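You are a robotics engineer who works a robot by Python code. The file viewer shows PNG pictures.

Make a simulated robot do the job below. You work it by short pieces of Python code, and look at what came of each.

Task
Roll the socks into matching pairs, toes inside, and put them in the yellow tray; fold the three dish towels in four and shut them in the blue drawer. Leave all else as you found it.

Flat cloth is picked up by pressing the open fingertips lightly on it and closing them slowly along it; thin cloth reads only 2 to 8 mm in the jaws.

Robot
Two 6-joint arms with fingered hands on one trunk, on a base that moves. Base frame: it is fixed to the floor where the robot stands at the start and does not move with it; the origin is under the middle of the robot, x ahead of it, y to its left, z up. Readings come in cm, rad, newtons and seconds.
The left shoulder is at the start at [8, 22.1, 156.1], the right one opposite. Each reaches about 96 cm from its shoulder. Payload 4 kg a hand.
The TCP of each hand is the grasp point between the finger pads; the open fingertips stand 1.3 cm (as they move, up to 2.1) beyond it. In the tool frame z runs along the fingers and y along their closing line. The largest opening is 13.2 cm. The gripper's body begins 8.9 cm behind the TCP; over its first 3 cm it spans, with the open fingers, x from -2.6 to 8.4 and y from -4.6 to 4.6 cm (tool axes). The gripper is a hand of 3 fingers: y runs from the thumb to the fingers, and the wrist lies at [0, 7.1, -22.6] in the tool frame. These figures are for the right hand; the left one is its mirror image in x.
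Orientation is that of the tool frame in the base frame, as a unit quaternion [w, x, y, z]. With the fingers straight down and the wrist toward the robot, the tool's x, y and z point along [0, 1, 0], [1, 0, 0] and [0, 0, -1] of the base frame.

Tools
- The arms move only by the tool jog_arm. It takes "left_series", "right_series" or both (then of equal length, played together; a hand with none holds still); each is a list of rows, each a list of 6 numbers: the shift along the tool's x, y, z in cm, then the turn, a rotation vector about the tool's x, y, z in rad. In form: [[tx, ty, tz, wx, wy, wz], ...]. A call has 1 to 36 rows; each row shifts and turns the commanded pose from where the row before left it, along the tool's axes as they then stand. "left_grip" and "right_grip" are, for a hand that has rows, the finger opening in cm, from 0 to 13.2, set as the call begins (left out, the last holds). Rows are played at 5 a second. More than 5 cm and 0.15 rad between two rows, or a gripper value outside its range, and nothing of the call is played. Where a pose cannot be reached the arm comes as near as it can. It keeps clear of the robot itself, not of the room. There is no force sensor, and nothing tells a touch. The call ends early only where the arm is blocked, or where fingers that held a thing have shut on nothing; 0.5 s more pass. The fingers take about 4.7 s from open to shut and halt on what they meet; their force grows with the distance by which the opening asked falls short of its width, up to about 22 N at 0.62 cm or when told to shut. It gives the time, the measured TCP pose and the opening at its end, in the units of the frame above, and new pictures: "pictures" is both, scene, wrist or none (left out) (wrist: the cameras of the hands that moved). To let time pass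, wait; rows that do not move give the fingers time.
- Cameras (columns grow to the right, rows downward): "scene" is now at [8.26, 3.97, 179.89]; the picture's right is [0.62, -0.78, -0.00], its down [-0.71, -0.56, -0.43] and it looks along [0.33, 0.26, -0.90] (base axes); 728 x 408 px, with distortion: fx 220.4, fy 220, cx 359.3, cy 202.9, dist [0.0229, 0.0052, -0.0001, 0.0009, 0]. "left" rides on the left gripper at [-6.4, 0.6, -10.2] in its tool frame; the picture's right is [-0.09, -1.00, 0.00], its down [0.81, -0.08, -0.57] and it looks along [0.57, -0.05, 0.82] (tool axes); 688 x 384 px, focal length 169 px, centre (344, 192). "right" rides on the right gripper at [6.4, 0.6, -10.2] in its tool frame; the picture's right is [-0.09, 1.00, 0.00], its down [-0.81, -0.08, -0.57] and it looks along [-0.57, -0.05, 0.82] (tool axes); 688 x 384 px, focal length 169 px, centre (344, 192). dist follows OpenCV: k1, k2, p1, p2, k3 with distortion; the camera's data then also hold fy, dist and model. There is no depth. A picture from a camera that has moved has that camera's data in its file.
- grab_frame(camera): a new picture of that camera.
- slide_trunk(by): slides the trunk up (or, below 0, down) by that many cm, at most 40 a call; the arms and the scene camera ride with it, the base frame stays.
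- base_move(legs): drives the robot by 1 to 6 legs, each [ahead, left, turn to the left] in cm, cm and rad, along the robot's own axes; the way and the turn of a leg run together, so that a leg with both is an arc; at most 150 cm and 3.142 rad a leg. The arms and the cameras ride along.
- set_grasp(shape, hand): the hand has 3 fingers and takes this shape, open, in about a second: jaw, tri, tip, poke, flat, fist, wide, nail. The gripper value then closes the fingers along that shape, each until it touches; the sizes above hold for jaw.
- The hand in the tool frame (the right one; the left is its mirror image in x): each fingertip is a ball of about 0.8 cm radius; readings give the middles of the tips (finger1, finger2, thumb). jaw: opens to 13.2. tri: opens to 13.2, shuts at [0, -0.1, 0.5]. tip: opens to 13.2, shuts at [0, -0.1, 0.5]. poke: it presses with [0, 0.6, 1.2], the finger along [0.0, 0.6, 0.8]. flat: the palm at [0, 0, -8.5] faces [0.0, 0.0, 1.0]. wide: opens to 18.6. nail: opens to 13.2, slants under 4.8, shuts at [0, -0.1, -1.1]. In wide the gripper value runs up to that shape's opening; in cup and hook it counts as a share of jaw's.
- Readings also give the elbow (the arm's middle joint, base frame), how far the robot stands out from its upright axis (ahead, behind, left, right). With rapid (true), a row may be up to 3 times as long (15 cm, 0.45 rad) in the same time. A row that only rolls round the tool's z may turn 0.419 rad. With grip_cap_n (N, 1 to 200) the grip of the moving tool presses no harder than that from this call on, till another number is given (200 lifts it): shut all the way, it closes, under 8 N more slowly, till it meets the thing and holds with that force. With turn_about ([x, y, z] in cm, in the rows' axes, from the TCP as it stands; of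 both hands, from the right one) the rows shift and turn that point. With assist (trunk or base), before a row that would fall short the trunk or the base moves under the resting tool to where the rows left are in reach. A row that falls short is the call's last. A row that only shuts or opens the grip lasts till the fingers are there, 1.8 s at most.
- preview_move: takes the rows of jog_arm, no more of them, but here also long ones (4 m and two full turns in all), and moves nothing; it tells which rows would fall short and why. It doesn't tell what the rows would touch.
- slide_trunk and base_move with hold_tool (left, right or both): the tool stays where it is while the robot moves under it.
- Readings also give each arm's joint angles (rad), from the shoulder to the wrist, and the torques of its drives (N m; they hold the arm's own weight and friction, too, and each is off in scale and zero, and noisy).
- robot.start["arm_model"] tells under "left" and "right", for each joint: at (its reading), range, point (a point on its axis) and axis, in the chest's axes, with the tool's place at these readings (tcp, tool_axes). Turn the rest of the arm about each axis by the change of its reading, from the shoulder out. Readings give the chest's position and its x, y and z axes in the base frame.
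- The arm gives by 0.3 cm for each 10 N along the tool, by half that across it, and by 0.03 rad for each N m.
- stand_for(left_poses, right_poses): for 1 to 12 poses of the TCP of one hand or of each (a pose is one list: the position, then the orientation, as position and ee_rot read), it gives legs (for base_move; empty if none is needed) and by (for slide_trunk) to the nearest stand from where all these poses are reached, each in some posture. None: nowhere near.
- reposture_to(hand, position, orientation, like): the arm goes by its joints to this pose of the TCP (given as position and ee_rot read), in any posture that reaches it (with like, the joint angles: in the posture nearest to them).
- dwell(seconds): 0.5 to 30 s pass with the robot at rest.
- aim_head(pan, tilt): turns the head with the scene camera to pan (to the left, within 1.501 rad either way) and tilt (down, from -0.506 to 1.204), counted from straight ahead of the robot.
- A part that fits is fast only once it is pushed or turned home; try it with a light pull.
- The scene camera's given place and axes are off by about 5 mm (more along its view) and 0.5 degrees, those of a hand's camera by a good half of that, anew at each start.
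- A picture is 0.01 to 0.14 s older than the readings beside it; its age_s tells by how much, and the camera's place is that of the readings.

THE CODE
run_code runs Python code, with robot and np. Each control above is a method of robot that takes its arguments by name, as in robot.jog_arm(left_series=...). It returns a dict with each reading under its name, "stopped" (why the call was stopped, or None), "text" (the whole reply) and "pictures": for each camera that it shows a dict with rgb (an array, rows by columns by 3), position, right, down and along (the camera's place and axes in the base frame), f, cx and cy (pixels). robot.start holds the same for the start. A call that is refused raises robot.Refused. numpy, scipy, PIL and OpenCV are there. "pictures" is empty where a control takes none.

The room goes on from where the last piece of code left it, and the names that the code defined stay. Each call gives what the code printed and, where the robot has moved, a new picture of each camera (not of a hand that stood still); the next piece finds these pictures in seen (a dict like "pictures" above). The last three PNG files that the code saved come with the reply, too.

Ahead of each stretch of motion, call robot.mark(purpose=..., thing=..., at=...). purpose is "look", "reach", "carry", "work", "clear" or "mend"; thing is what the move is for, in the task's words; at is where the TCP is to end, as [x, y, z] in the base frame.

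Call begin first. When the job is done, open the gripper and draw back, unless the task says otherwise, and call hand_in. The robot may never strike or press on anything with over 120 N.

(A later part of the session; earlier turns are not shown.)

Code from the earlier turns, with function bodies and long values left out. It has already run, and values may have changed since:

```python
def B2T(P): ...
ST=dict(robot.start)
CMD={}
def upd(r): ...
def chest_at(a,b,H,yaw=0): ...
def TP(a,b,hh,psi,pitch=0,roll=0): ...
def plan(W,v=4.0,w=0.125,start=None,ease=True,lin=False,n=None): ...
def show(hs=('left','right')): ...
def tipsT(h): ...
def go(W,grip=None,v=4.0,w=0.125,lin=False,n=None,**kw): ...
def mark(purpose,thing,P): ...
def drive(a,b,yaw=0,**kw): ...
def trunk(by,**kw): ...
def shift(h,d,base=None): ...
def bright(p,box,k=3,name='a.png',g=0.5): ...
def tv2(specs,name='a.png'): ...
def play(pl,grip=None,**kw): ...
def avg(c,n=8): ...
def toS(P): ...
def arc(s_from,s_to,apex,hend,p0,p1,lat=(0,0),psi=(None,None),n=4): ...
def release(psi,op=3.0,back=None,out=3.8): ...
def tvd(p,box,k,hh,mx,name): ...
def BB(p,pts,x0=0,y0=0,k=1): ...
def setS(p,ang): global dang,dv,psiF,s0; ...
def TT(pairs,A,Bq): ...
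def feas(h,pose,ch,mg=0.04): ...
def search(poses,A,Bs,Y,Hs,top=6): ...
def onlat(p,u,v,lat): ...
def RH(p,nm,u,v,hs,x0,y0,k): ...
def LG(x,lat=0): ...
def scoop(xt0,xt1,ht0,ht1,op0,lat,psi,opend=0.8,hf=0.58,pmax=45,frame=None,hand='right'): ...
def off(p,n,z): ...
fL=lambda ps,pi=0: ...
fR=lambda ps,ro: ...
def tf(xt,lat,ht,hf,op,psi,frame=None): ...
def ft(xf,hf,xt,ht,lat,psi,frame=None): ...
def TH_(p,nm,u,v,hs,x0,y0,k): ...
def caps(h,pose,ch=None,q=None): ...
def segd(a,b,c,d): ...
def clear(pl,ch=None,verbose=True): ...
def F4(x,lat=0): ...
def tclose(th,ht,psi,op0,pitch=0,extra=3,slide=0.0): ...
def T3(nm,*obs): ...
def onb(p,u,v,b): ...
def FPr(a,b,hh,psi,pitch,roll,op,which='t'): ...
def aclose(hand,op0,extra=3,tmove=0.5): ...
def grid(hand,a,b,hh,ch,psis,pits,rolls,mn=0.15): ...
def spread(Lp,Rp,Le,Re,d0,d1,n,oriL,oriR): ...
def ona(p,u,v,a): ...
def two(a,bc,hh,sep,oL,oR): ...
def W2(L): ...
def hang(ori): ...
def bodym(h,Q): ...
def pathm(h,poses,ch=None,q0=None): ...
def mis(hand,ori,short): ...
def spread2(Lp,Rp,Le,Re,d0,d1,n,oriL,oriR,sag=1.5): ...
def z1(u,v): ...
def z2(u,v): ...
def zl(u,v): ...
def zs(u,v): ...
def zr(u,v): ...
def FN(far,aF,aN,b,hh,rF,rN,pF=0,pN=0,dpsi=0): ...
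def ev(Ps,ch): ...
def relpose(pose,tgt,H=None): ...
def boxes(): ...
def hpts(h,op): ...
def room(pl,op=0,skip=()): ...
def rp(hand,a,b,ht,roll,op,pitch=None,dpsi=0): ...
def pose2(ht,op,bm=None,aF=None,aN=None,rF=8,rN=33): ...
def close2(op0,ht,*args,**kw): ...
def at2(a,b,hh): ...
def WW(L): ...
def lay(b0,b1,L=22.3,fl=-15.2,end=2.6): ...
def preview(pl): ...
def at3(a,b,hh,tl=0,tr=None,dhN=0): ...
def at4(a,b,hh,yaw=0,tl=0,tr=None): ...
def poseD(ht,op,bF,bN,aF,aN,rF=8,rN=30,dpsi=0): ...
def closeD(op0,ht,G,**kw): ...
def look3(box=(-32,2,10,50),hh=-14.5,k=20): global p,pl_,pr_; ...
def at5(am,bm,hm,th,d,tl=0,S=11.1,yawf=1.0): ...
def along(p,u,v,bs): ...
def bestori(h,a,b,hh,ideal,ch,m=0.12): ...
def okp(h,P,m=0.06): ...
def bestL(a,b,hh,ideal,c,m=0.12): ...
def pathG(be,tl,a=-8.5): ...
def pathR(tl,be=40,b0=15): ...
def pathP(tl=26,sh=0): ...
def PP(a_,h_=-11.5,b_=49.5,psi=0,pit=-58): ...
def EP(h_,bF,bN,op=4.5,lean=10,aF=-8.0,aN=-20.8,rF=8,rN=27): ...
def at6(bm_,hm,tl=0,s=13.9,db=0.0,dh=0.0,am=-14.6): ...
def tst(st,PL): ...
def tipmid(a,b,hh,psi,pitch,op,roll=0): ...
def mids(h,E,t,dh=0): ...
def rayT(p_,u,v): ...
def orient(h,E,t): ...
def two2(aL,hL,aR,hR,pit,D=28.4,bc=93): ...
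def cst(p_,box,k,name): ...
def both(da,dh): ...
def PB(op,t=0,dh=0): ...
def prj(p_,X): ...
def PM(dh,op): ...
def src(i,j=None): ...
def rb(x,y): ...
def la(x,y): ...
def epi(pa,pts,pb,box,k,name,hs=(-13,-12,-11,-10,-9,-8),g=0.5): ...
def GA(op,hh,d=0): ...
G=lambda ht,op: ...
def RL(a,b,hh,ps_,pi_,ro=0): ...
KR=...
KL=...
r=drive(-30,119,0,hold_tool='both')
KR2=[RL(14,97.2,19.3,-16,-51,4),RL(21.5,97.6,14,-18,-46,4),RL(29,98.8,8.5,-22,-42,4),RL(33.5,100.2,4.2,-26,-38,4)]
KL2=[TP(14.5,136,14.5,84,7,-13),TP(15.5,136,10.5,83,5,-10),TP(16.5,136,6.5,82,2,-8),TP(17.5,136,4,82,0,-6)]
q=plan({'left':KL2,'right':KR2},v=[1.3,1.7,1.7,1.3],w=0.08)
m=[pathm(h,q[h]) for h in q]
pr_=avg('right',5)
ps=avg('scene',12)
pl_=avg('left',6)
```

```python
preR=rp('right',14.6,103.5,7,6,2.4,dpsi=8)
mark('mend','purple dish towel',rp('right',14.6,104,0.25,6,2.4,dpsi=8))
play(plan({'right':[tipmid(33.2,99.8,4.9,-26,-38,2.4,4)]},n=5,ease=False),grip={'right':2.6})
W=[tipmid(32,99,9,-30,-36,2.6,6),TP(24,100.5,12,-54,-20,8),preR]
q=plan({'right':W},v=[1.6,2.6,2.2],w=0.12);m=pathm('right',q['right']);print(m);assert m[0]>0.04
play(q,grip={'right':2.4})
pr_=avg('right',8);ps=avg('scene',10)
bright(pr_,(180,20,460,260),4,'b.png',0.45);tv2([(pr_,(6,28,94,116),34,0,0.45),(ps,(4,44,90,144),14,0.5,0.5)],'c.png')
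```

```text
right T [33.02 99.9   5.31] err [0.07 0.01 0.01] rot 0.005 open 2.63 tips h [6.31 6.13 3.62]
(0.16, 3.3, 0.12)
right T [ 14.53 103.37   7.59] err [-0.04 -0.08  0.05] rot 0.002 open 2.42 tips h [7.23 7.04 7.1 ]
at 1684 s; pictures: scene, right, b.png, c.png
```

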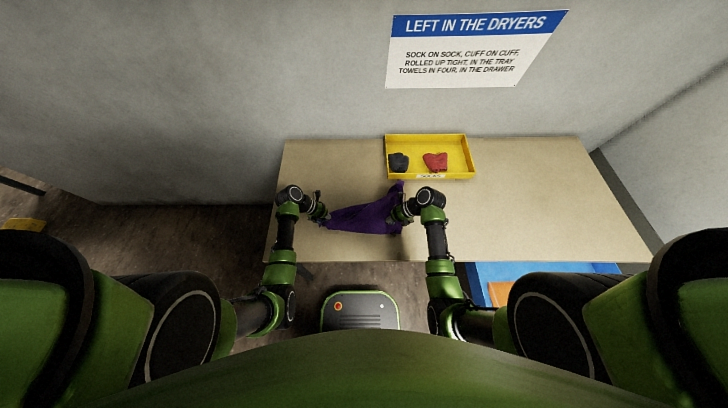

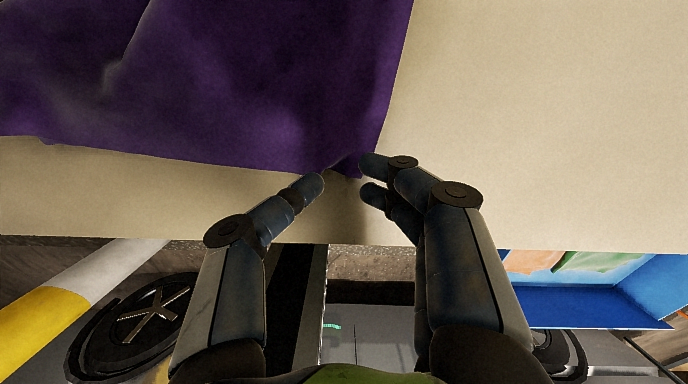

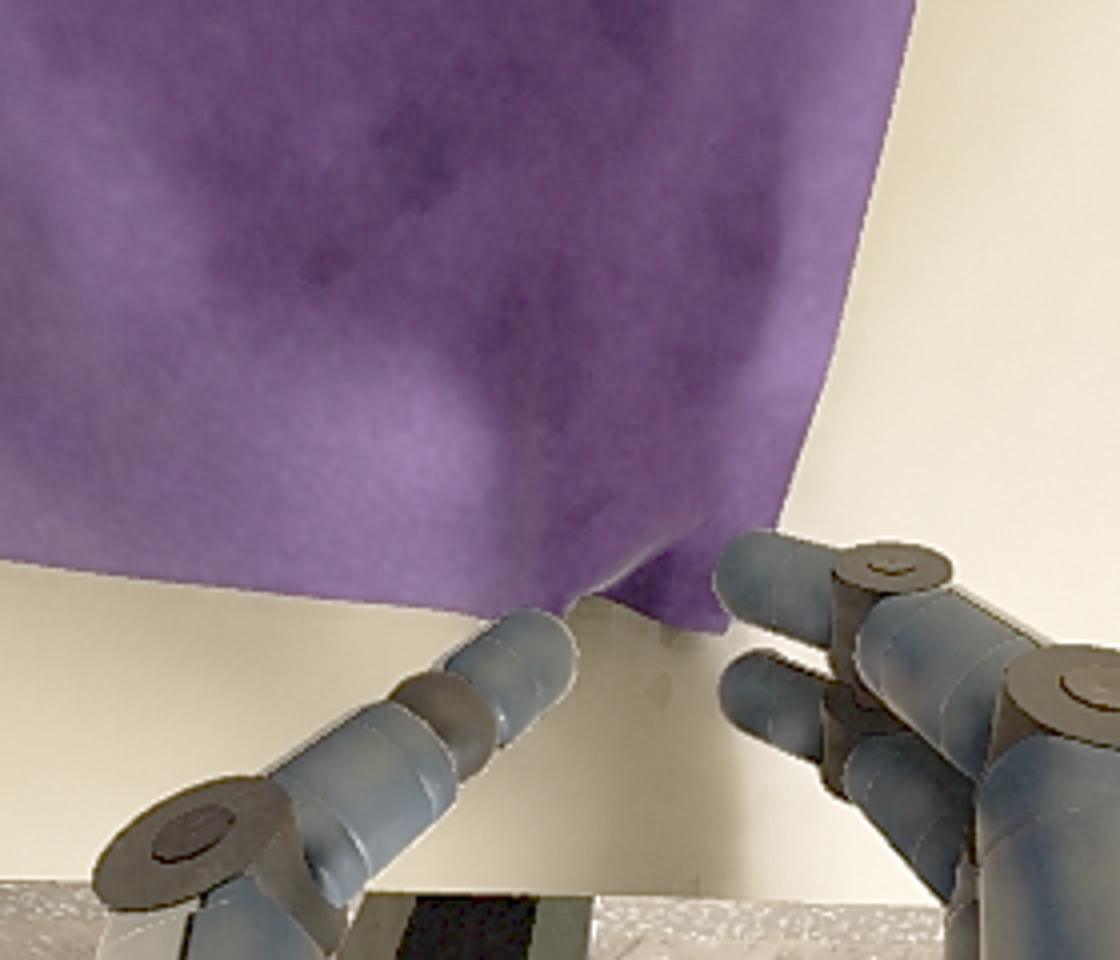

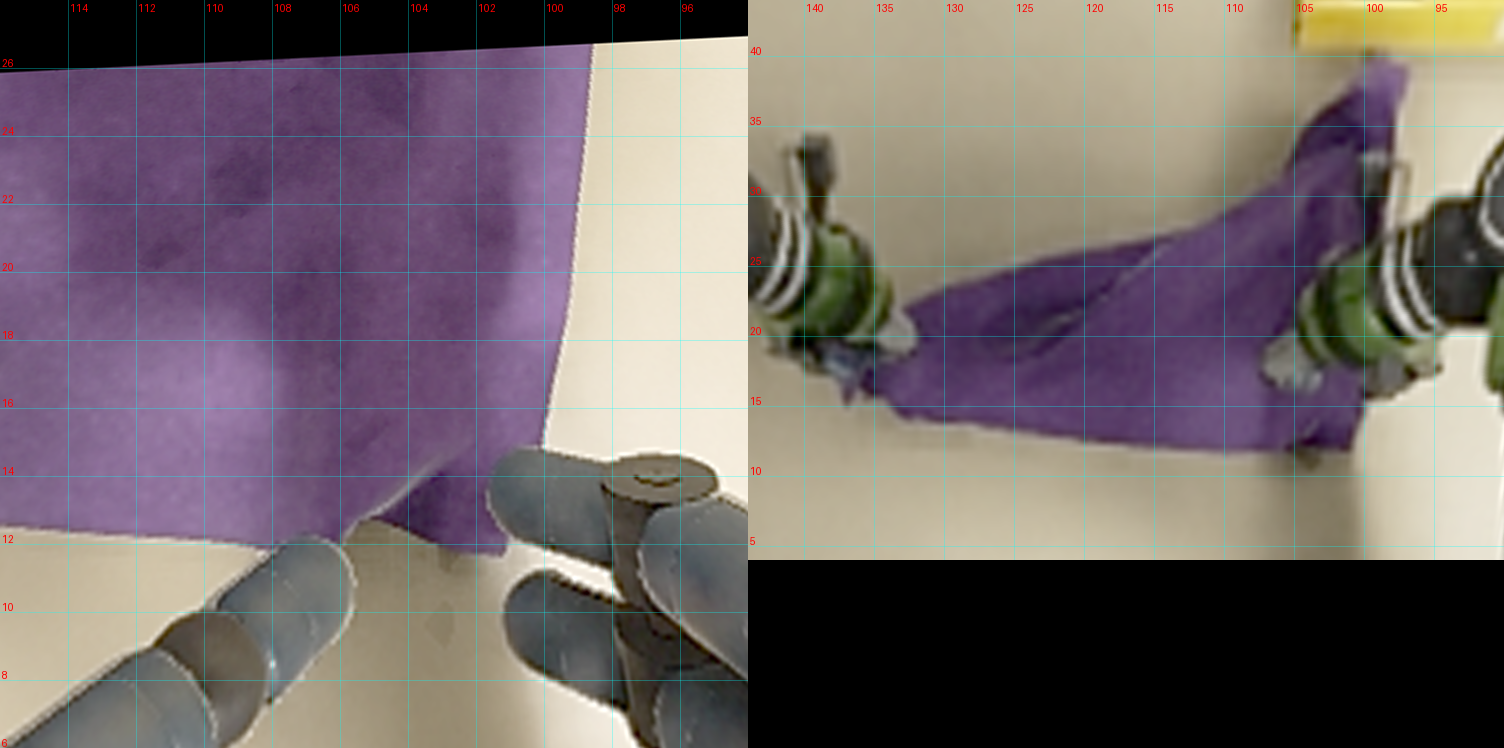

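```python
G=lambda ht,op: rp('right',14.6,103.65,ht,6,op,dpsi=4)
go({'right':[G(2.8,2.4),G(0.28,2.4)]},v=[1.8,0.8]);print(tipsT('right'))
p0=avg('right',3);bright(p0,(220,60,460,260),4,'b.png',0.45)
S=[G(0.24,max(0,2.4-0.56*k)) for k in range(1,6)];S+=[S[-1]]*3
play({'right':S},grip={'right':0},grip_cap_n=14);print(ST['right_fingertips'])
gap=np.mean([x[1] for x in ST['right_fingertips'][:2]])-ST['right_fingertips'][2][1];print('gap',gap)
go({'right':[shift('right',[0,0,1.3]),shift('right',[0.8,-0.3,5])]},v=[0.6,1.5])
pr_=avg('right',5);bright(pr_,(120,0,460,260),4,'a.png',0.45)
```

```text
right T [ 14.61 103.54   1.05] err [ 0.05 -0.07  0.23] rot 0.004 open 2.44 tips h [0.69 0.5  0.56]
[[ 16.05 101.66   0.69]
 [ 13.67 101.41   0.5 ]
 [ 14.55 105.6    0.56]]
right T [ 14.69 103.58   1.11] err [ 0.14 -0.04  0.33] rot 0.004 open 0.0 tips h [0.81 0.43 0.63]
[[1.22, 0.23, 0.44], [-1.16, 0.62, 0.57], [-0.04, -0.63, 0.47]]
gap 1.055
right T [ 15.39 103.26   5.77] err [ 0.03 -0.05 -0.01] rot 0.004 open 0.0 tips h [5.5  5.09 5.37]
at 1691 s; pictures: scene, right, b.png, a.png
```

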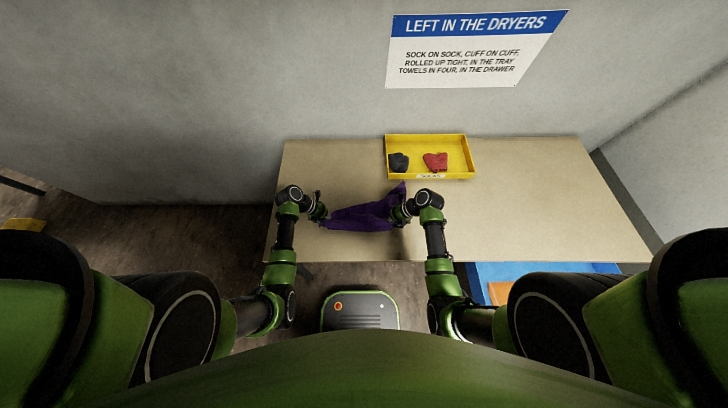

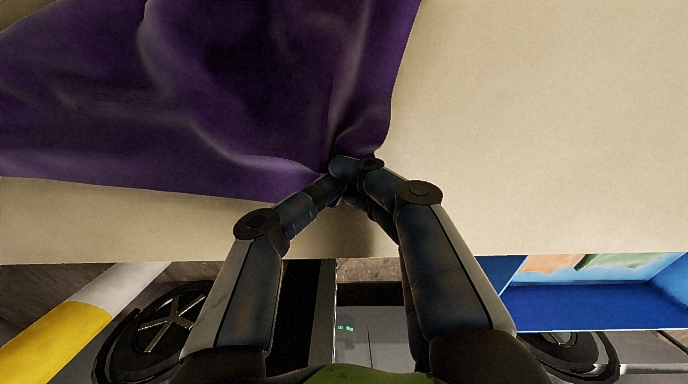

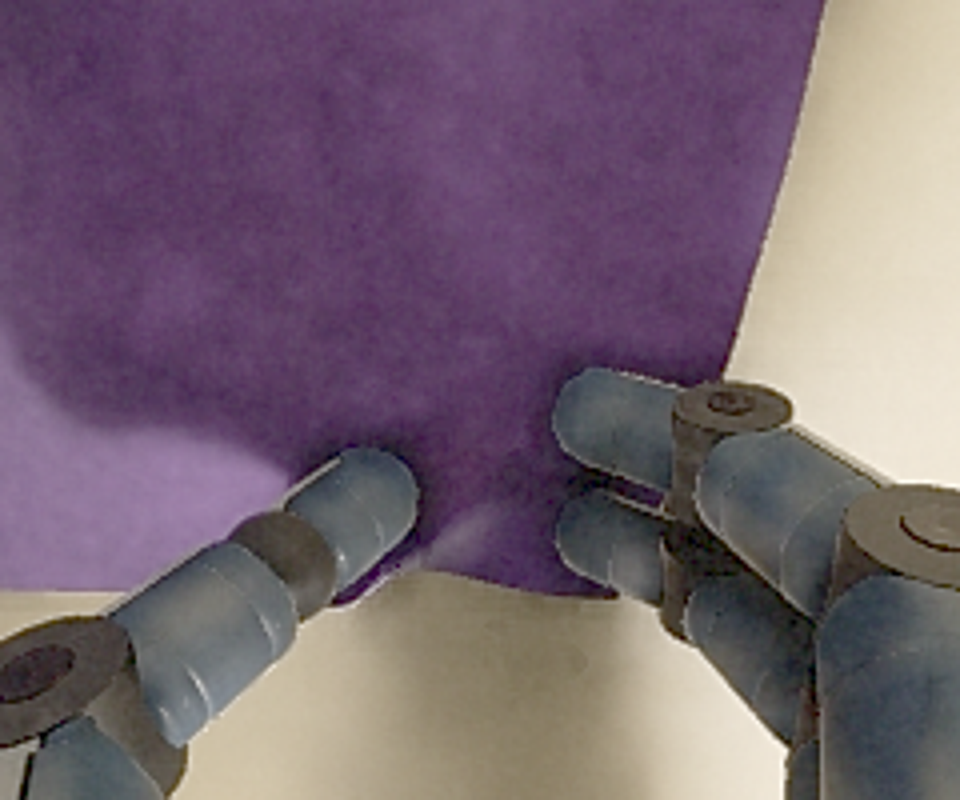

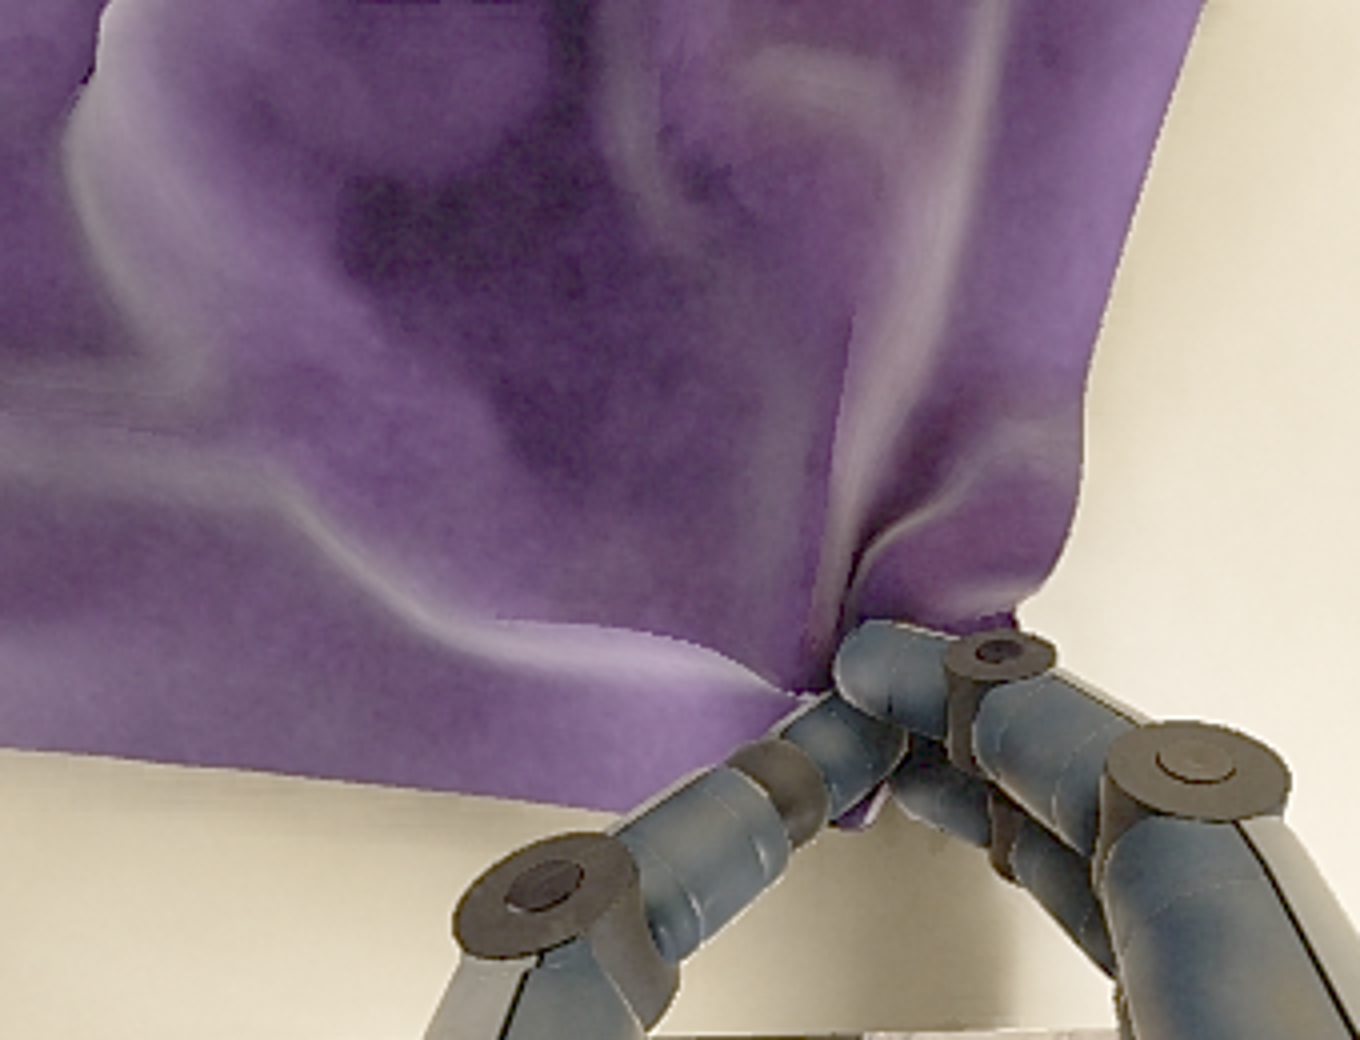

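```python
bc=120.0;sep=33.2
W={'left':[TP(18,bc+sep/2-0.3,9,83,2,-8),TP(19,bc+sep/2,14,84,4,-10)],'right':[TP(17,bc-sep/2,9.5,-85,1,8),TP(19,bc-sep/2,14,-84,4,10)]}
q=plan(W,v=1.6,w=0.08);m=[pathm(h,q[h]) for h in q];print(m);assert min(x[0] for x in m)>0.04
mark('mend','purple dish towel',TP(18,bc+sep/2,36,86,10,-20))
play(q);print(ST['left_fingertips'],ST['right_fingertips'])
pr_=avg('right',5);pl_=avg('left',5);ps=avg('scene',8)
bright(pr_,(0,20,440,260),3,'a.png',0.45);bright(pl_,(280,20,688,260),3,'b.png',0.45);bright(ps,(300,170,440,250),8,'c.png',0.5)
```

```text
[(0.26, 5.2, 0.05), (0.29, 3.3, 0.02)]
left T [ 19.01 136.49  13.95] err [ 0.   -0.11 -0.05] rot 0.002 open 0.0 tips h [13.57 13.18 13.72]
right T [ 19.02 103.38  14.02] err [ 0.02 -0.02  0.02] rot 0.004 open 0.0 tips h [13.83 13.22 13.67]
[[-1.16, 0.6, 0.55], [1.17, 0.66, 0.53], [0.01, -0.8, 0.29]] [[1.21, 0.06, 0.4], [-1.16, 0.62, 0.57], [0.05, -0.45, 0.4]]
at 1693 s; pictures: scene, right, left, a.png, b.png, c.png
```

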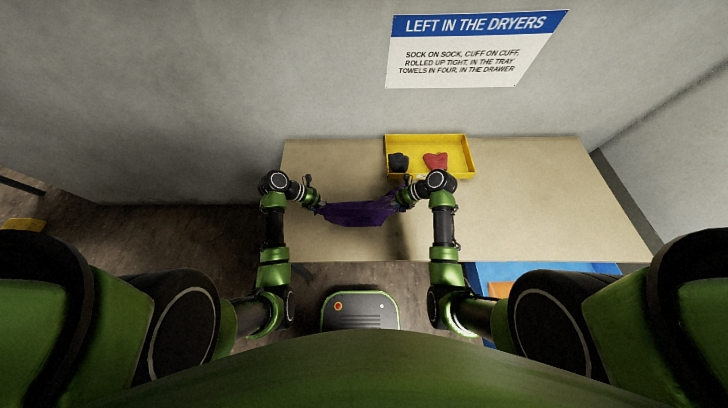

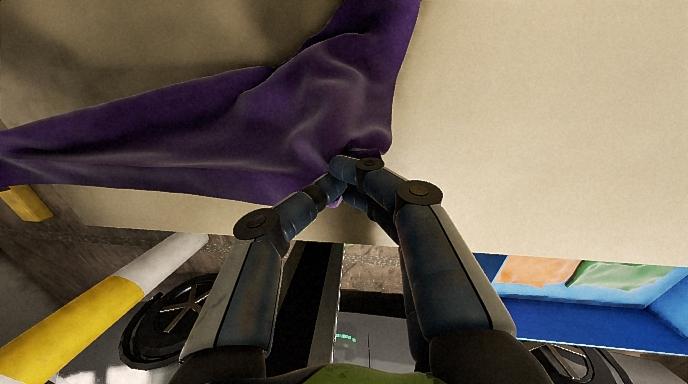

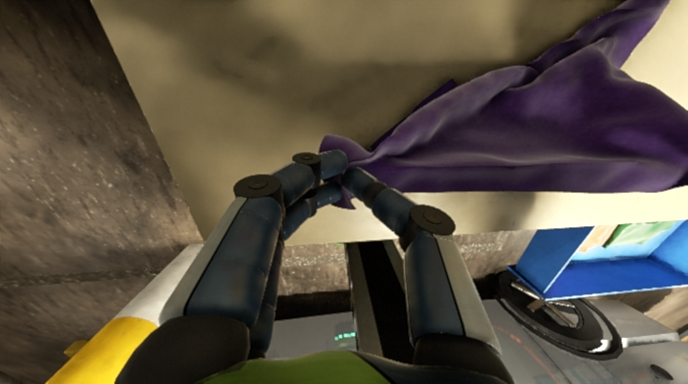

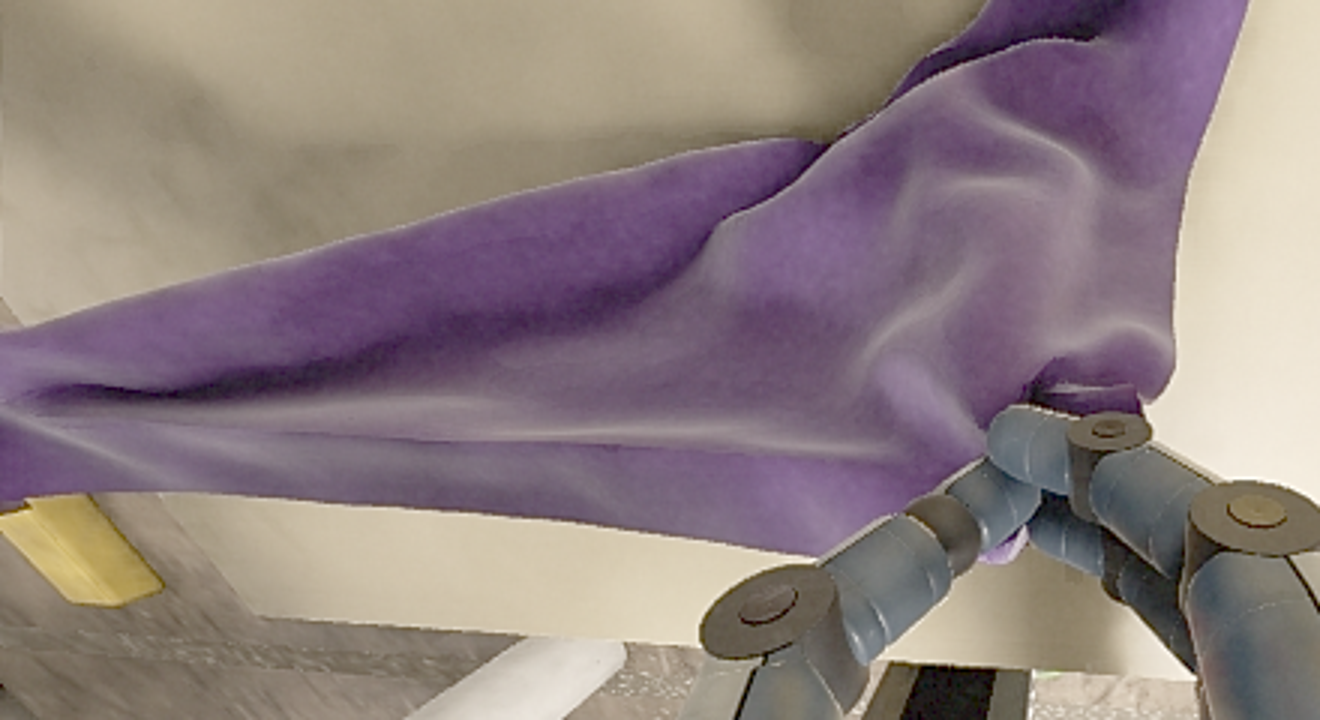

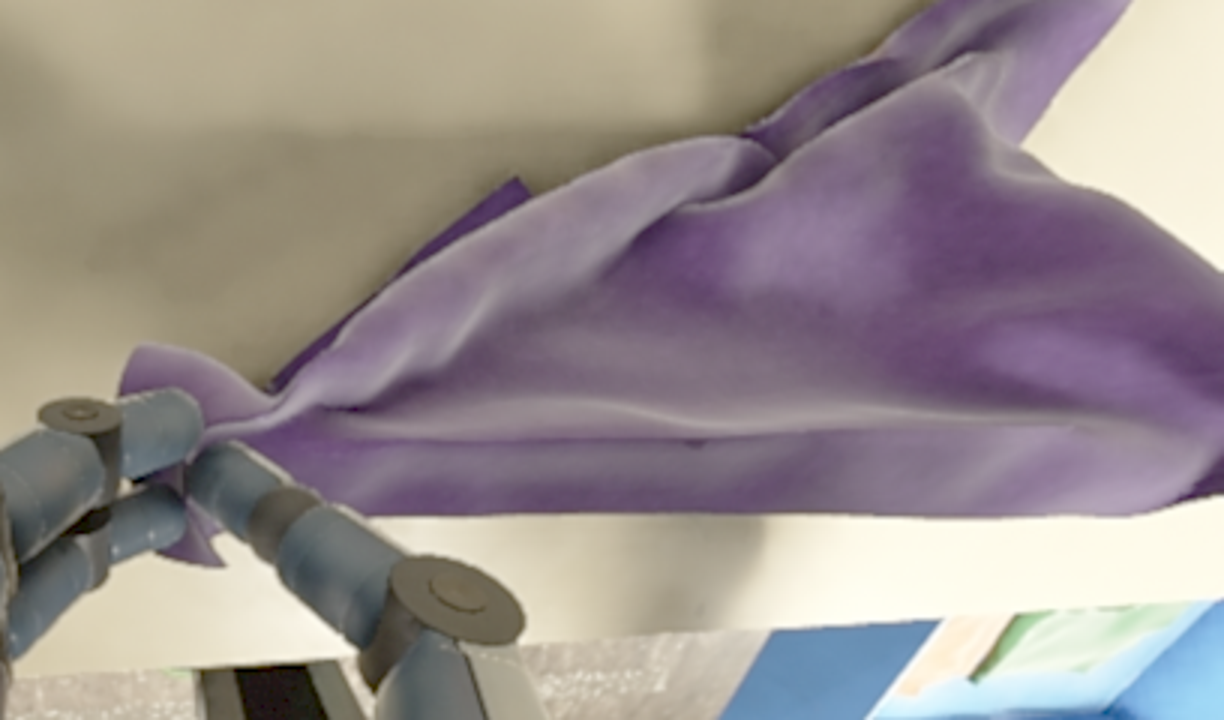

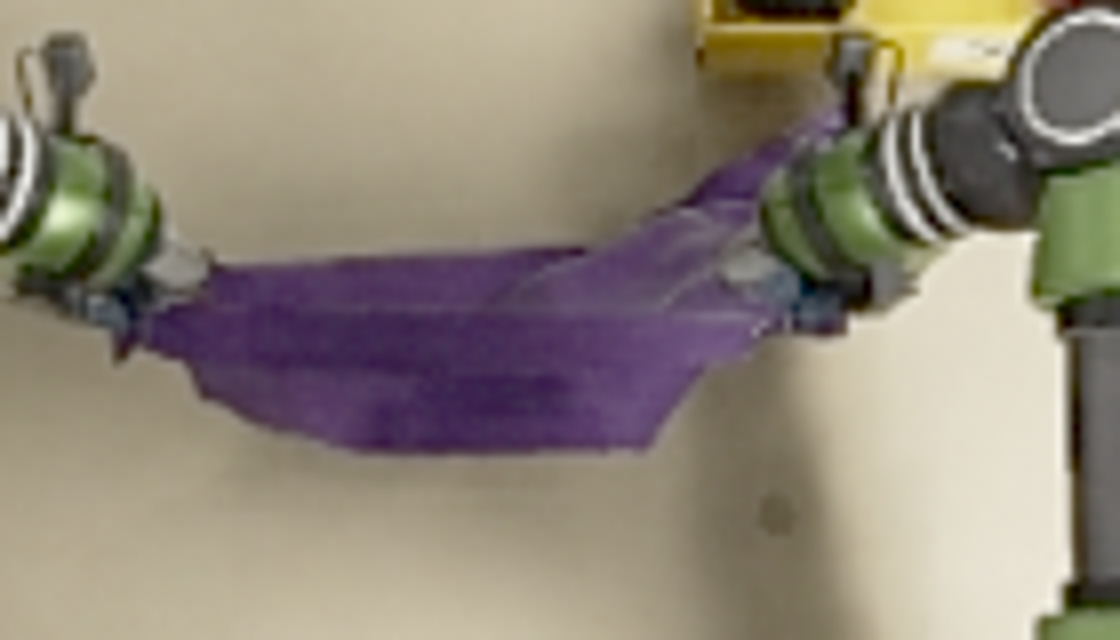

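```python
sep=32.5
W=W2([two(19,bc,25,sep,(88,8,-16),(-86,7,18)),two(18.5,bc,35.5,sep,(92,12,-22),(-86,10,24))])
q=plan(W,v=1.9,w=0.08);m=[pathm(h,q[h]) for h in q];print(m);assert min(x[0] for x in m)>0.04
play(q);upd(robot.dwell(seconds=1.0));print(ST['left_fingertips'],ST['right_fingertips'])
pr_=avg('right',5);pl_=avg('left',5);ps=avg('scene',8)
bright(pr_,(0,60,440,260),3,'a.png',0.45);bright(pl_,(280,60,688,260),3,'b.png',0.45);bright(ps,(290,155,440,235),9,'c.png',0.5)
```

```text
[(0.14, 5.2, 0.05), (0.11, 5.0, 0.06)]
left T [ 18.54 136.15  35.47] err [ 0.03 -0.1  -0.03] rot 0.008 open 0.0 tips h [35.27 34.43 35.37]
right T [ 18.52 103.69  35.5 ] err [ 0.01 -0.06  0.  ] rot 0.002 open 0.0 tips h [35.61 34.42 35.24]
[[-1.16, 0.6, 0.55], [1.17, 0.66, 0.53], [0.01, -0.8, 0.29]] [[1.21, 0.06, 0.4], [-1.16, 0.62, 0.57], [0.05, -0.45, 0.4]]
at 1699 s; pictures: scene, right, left, a.png, b.png, c.png
```

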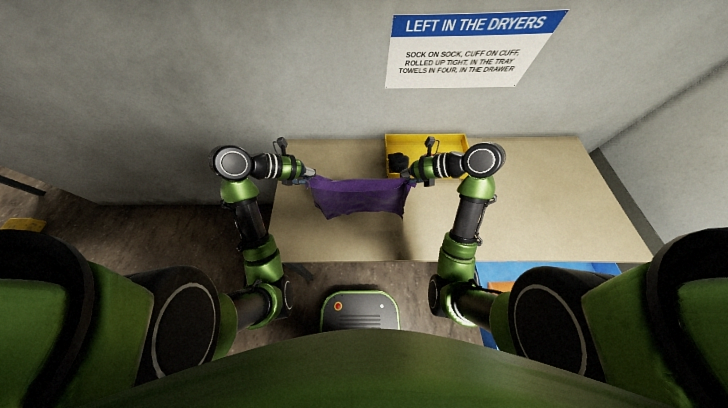

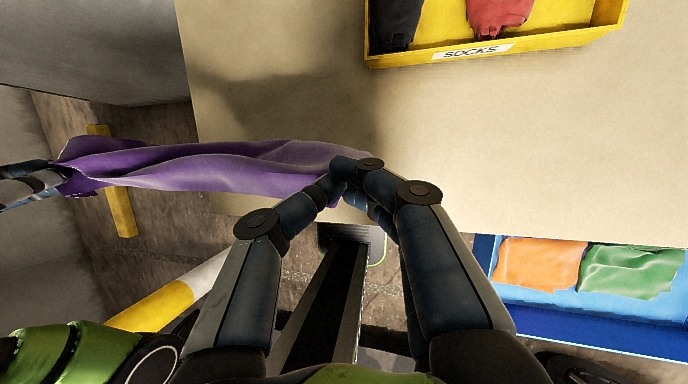

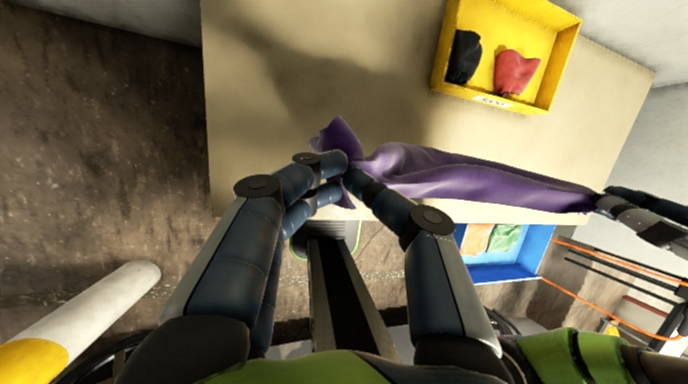

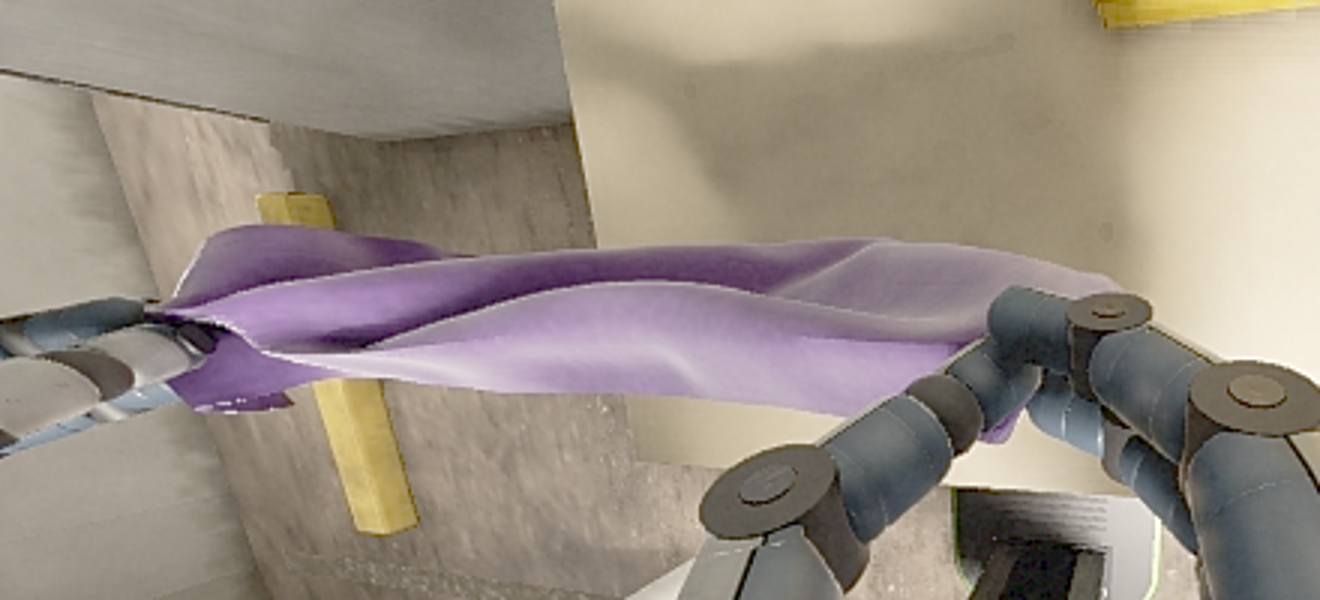

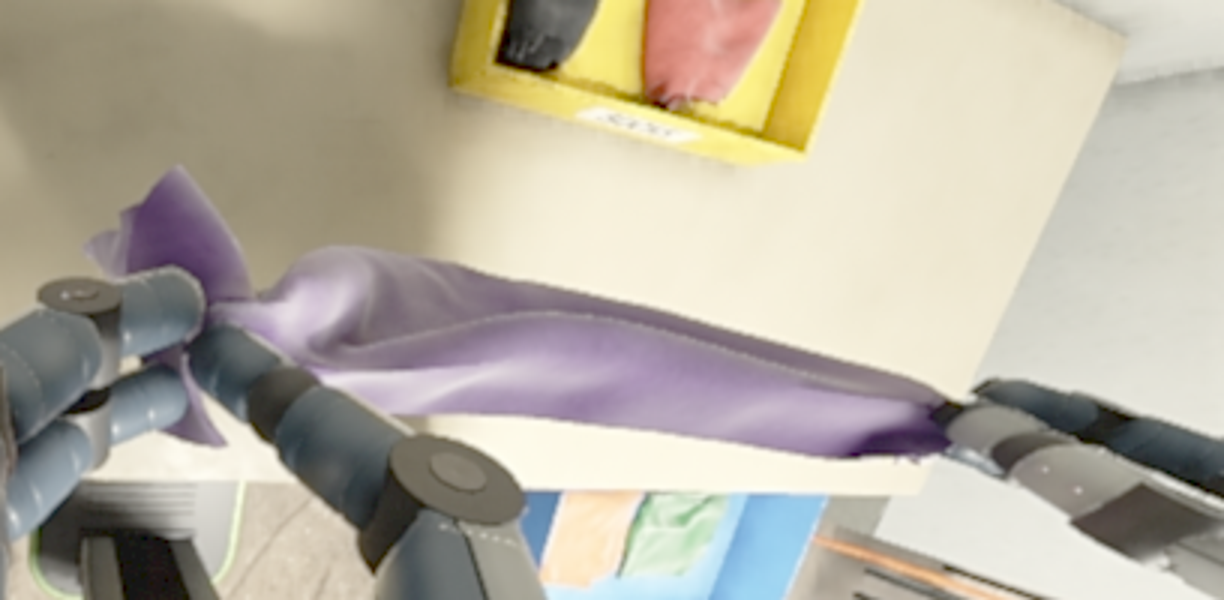

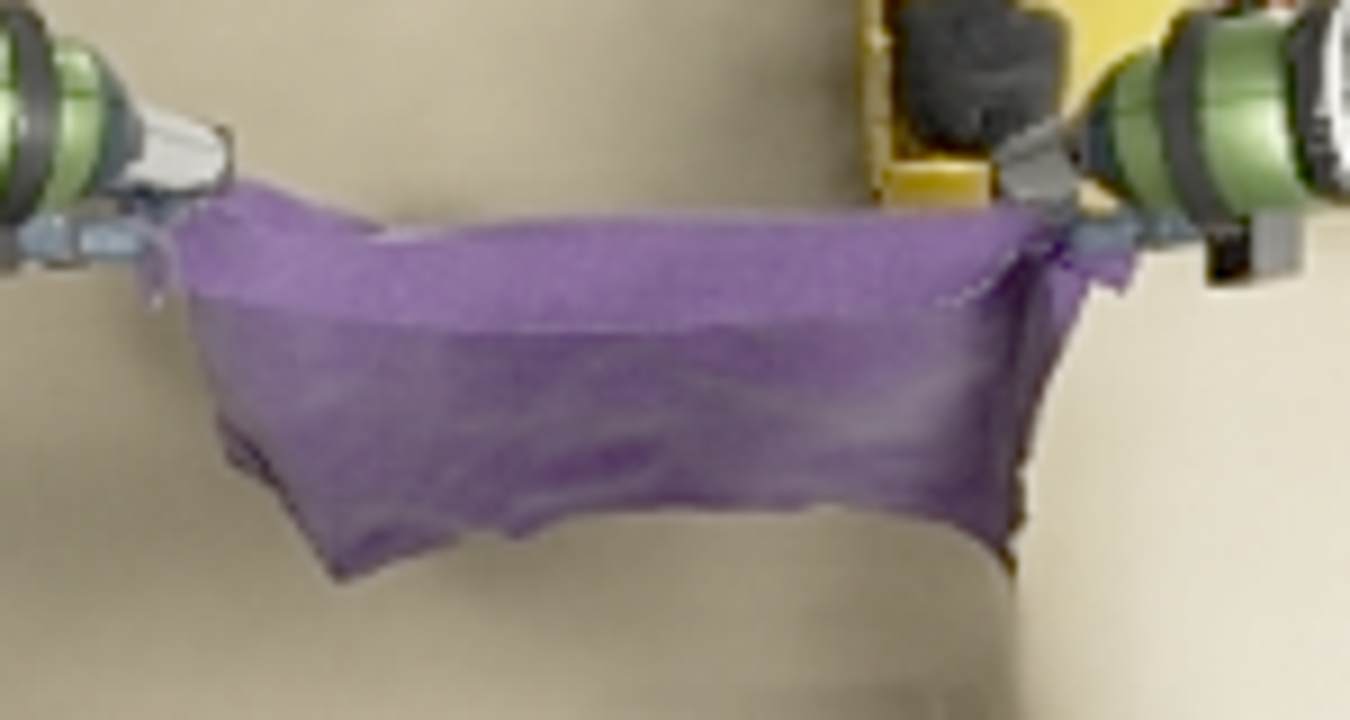

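```python
ps=avg('scene',24);pl_=avg('left',10);pr_=avg('right',10)
tv2([(ps,(8,36,94,144),26,6,0.45)],'c.png')
bright(pl_,(295,105,420,215),9,'a.png',0.5);bright(pr_,(290,125,400,215),9,'b.png',0.5)
print(np.round(B2T(np.array(ps['position'])),1))
T3('left corner',(ps,316,206),(pl_,309.5,142))
```

```text
[-20.1 119.2  93.2]
left corner [ 22.1 137.6   7.4] [0.05 0.05]
at 1699 s; pictures: c.png, a.png, b.png
```

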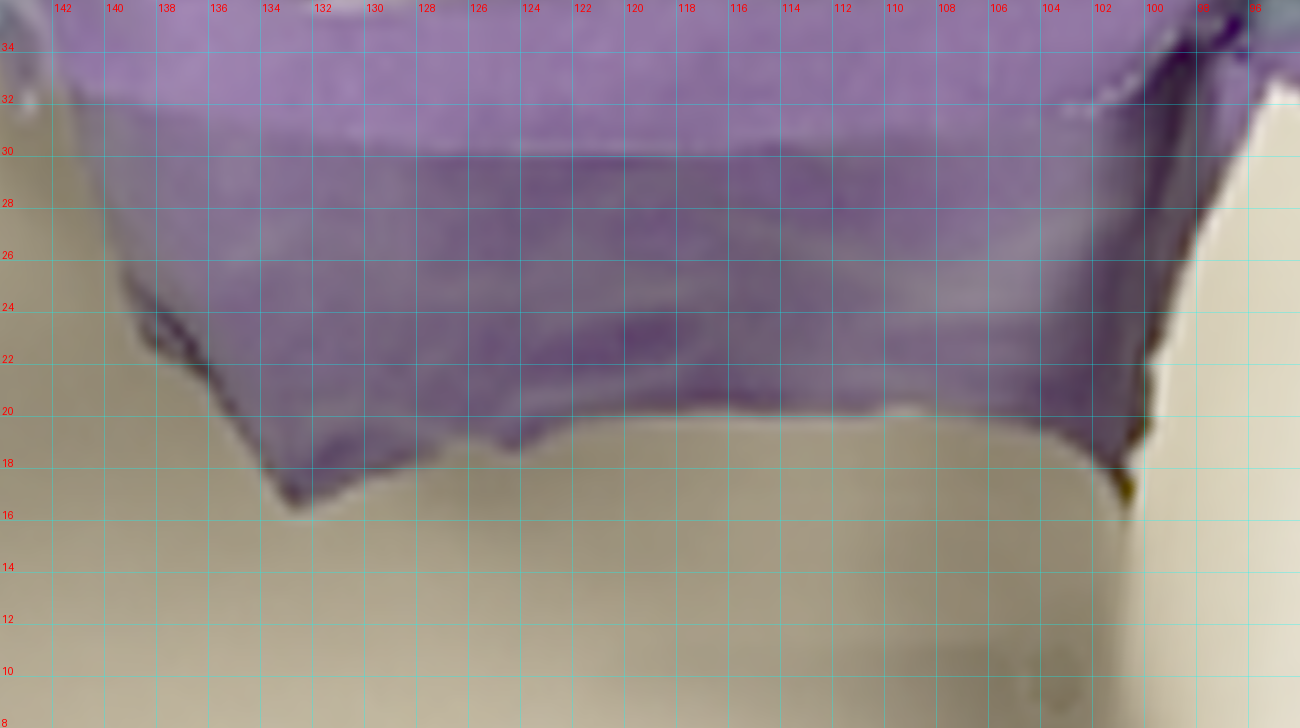

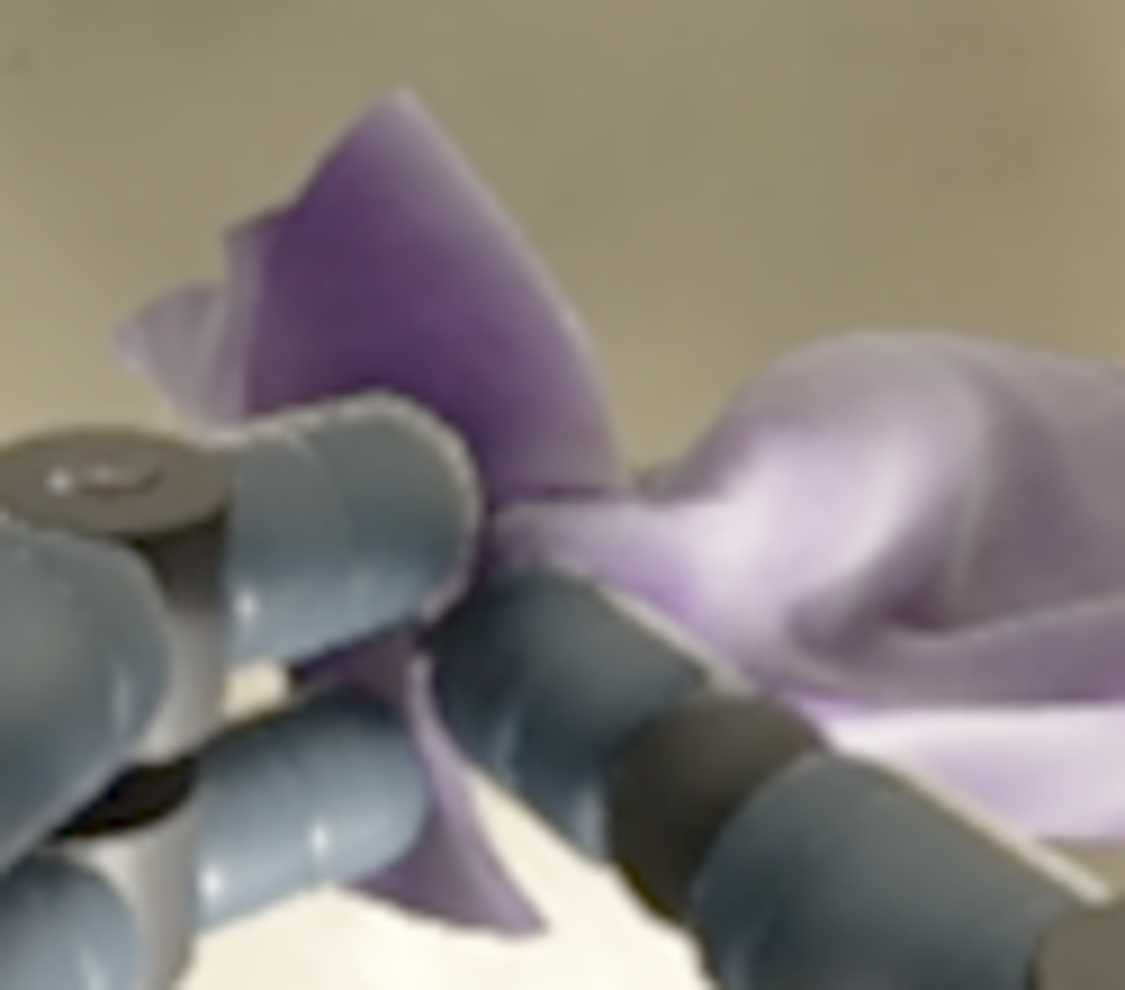

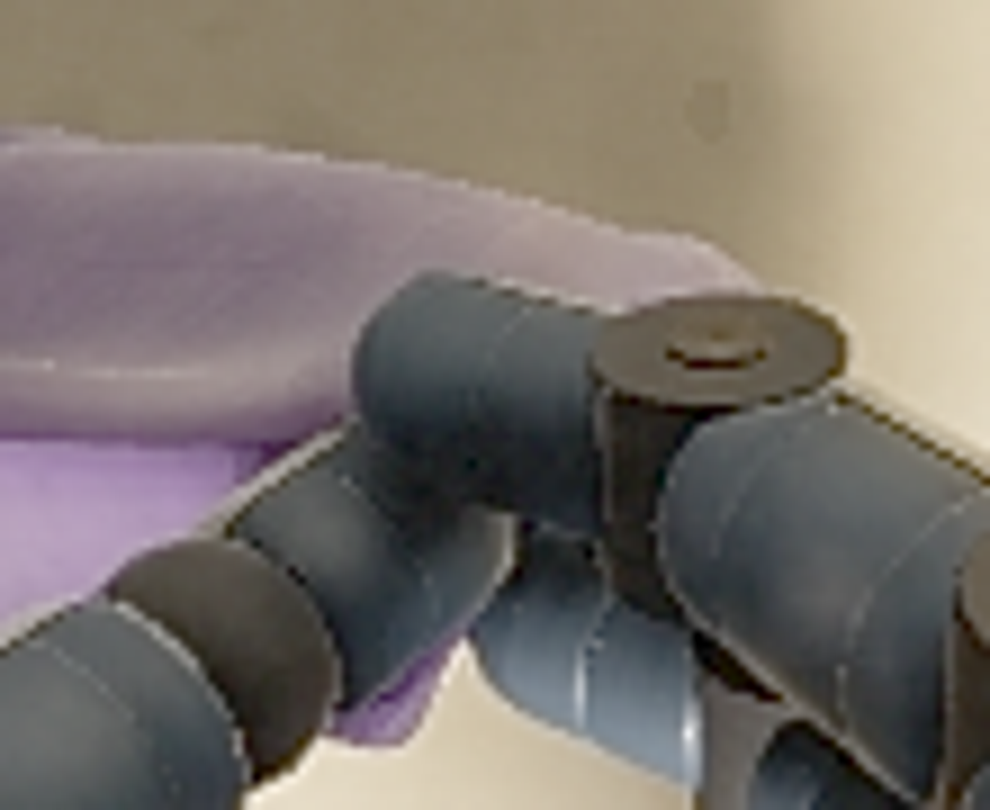

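```python
bc=120.5
LW=[two(14.3,bc,32,sep,(92,11,-18),(-86,9,20)),two(15.8,bc,28.3,sep,(92,10,-17),(-86,8,19)),two(20.5,bc,24,sep,(92,10,-14),(-86,8,15)),two(26.5,bc,18.8,sep,(92,10,-10),(-86,8,11))]
q=plan(W2(LW),v=[1.4,1.3,1.6,1.6],w=0.08);m=[pathm(h,q[h]) for h in q];print(m);assert min(x[0] for x in m)>0.03
mark('work','purple dish towel',LW[-1][0])
play(q);print(ST['right_fingertips'])
pr_=avg('right',4);pl_=avg('left',4);ps=avg('scene',14)
tv2([(ps,(4,40,94,146),24,0,0.45)],'c.png');bright(pr_,(0,80,460,280),3,'a.png',0.45);bright(pl_,(260,80,688,280),3,'b.png',0.45)
```

```text
[(0.1, 3.3, 0.07), (0.1, 3.4, 0.07)]
left T [ 26.51 136.64  18.78] err [-0.   -0.11 -0.02] rot 0.004 open 0.0 tips h [18.34 17.95 18.63]
right T [ 26.44 104.18  18.83] err [-0.07 -0.06  0.03] rot 0.001 open 0.0 tips h [18.66 17.97 18.51]
[[1.21, 0.06, 0.4], [-1.16, 0.62, 0.57], [0.05, -0.45, 0.4]]
at 1704 s; pictures: scene, right, left, c.png, a.png, b.png
```

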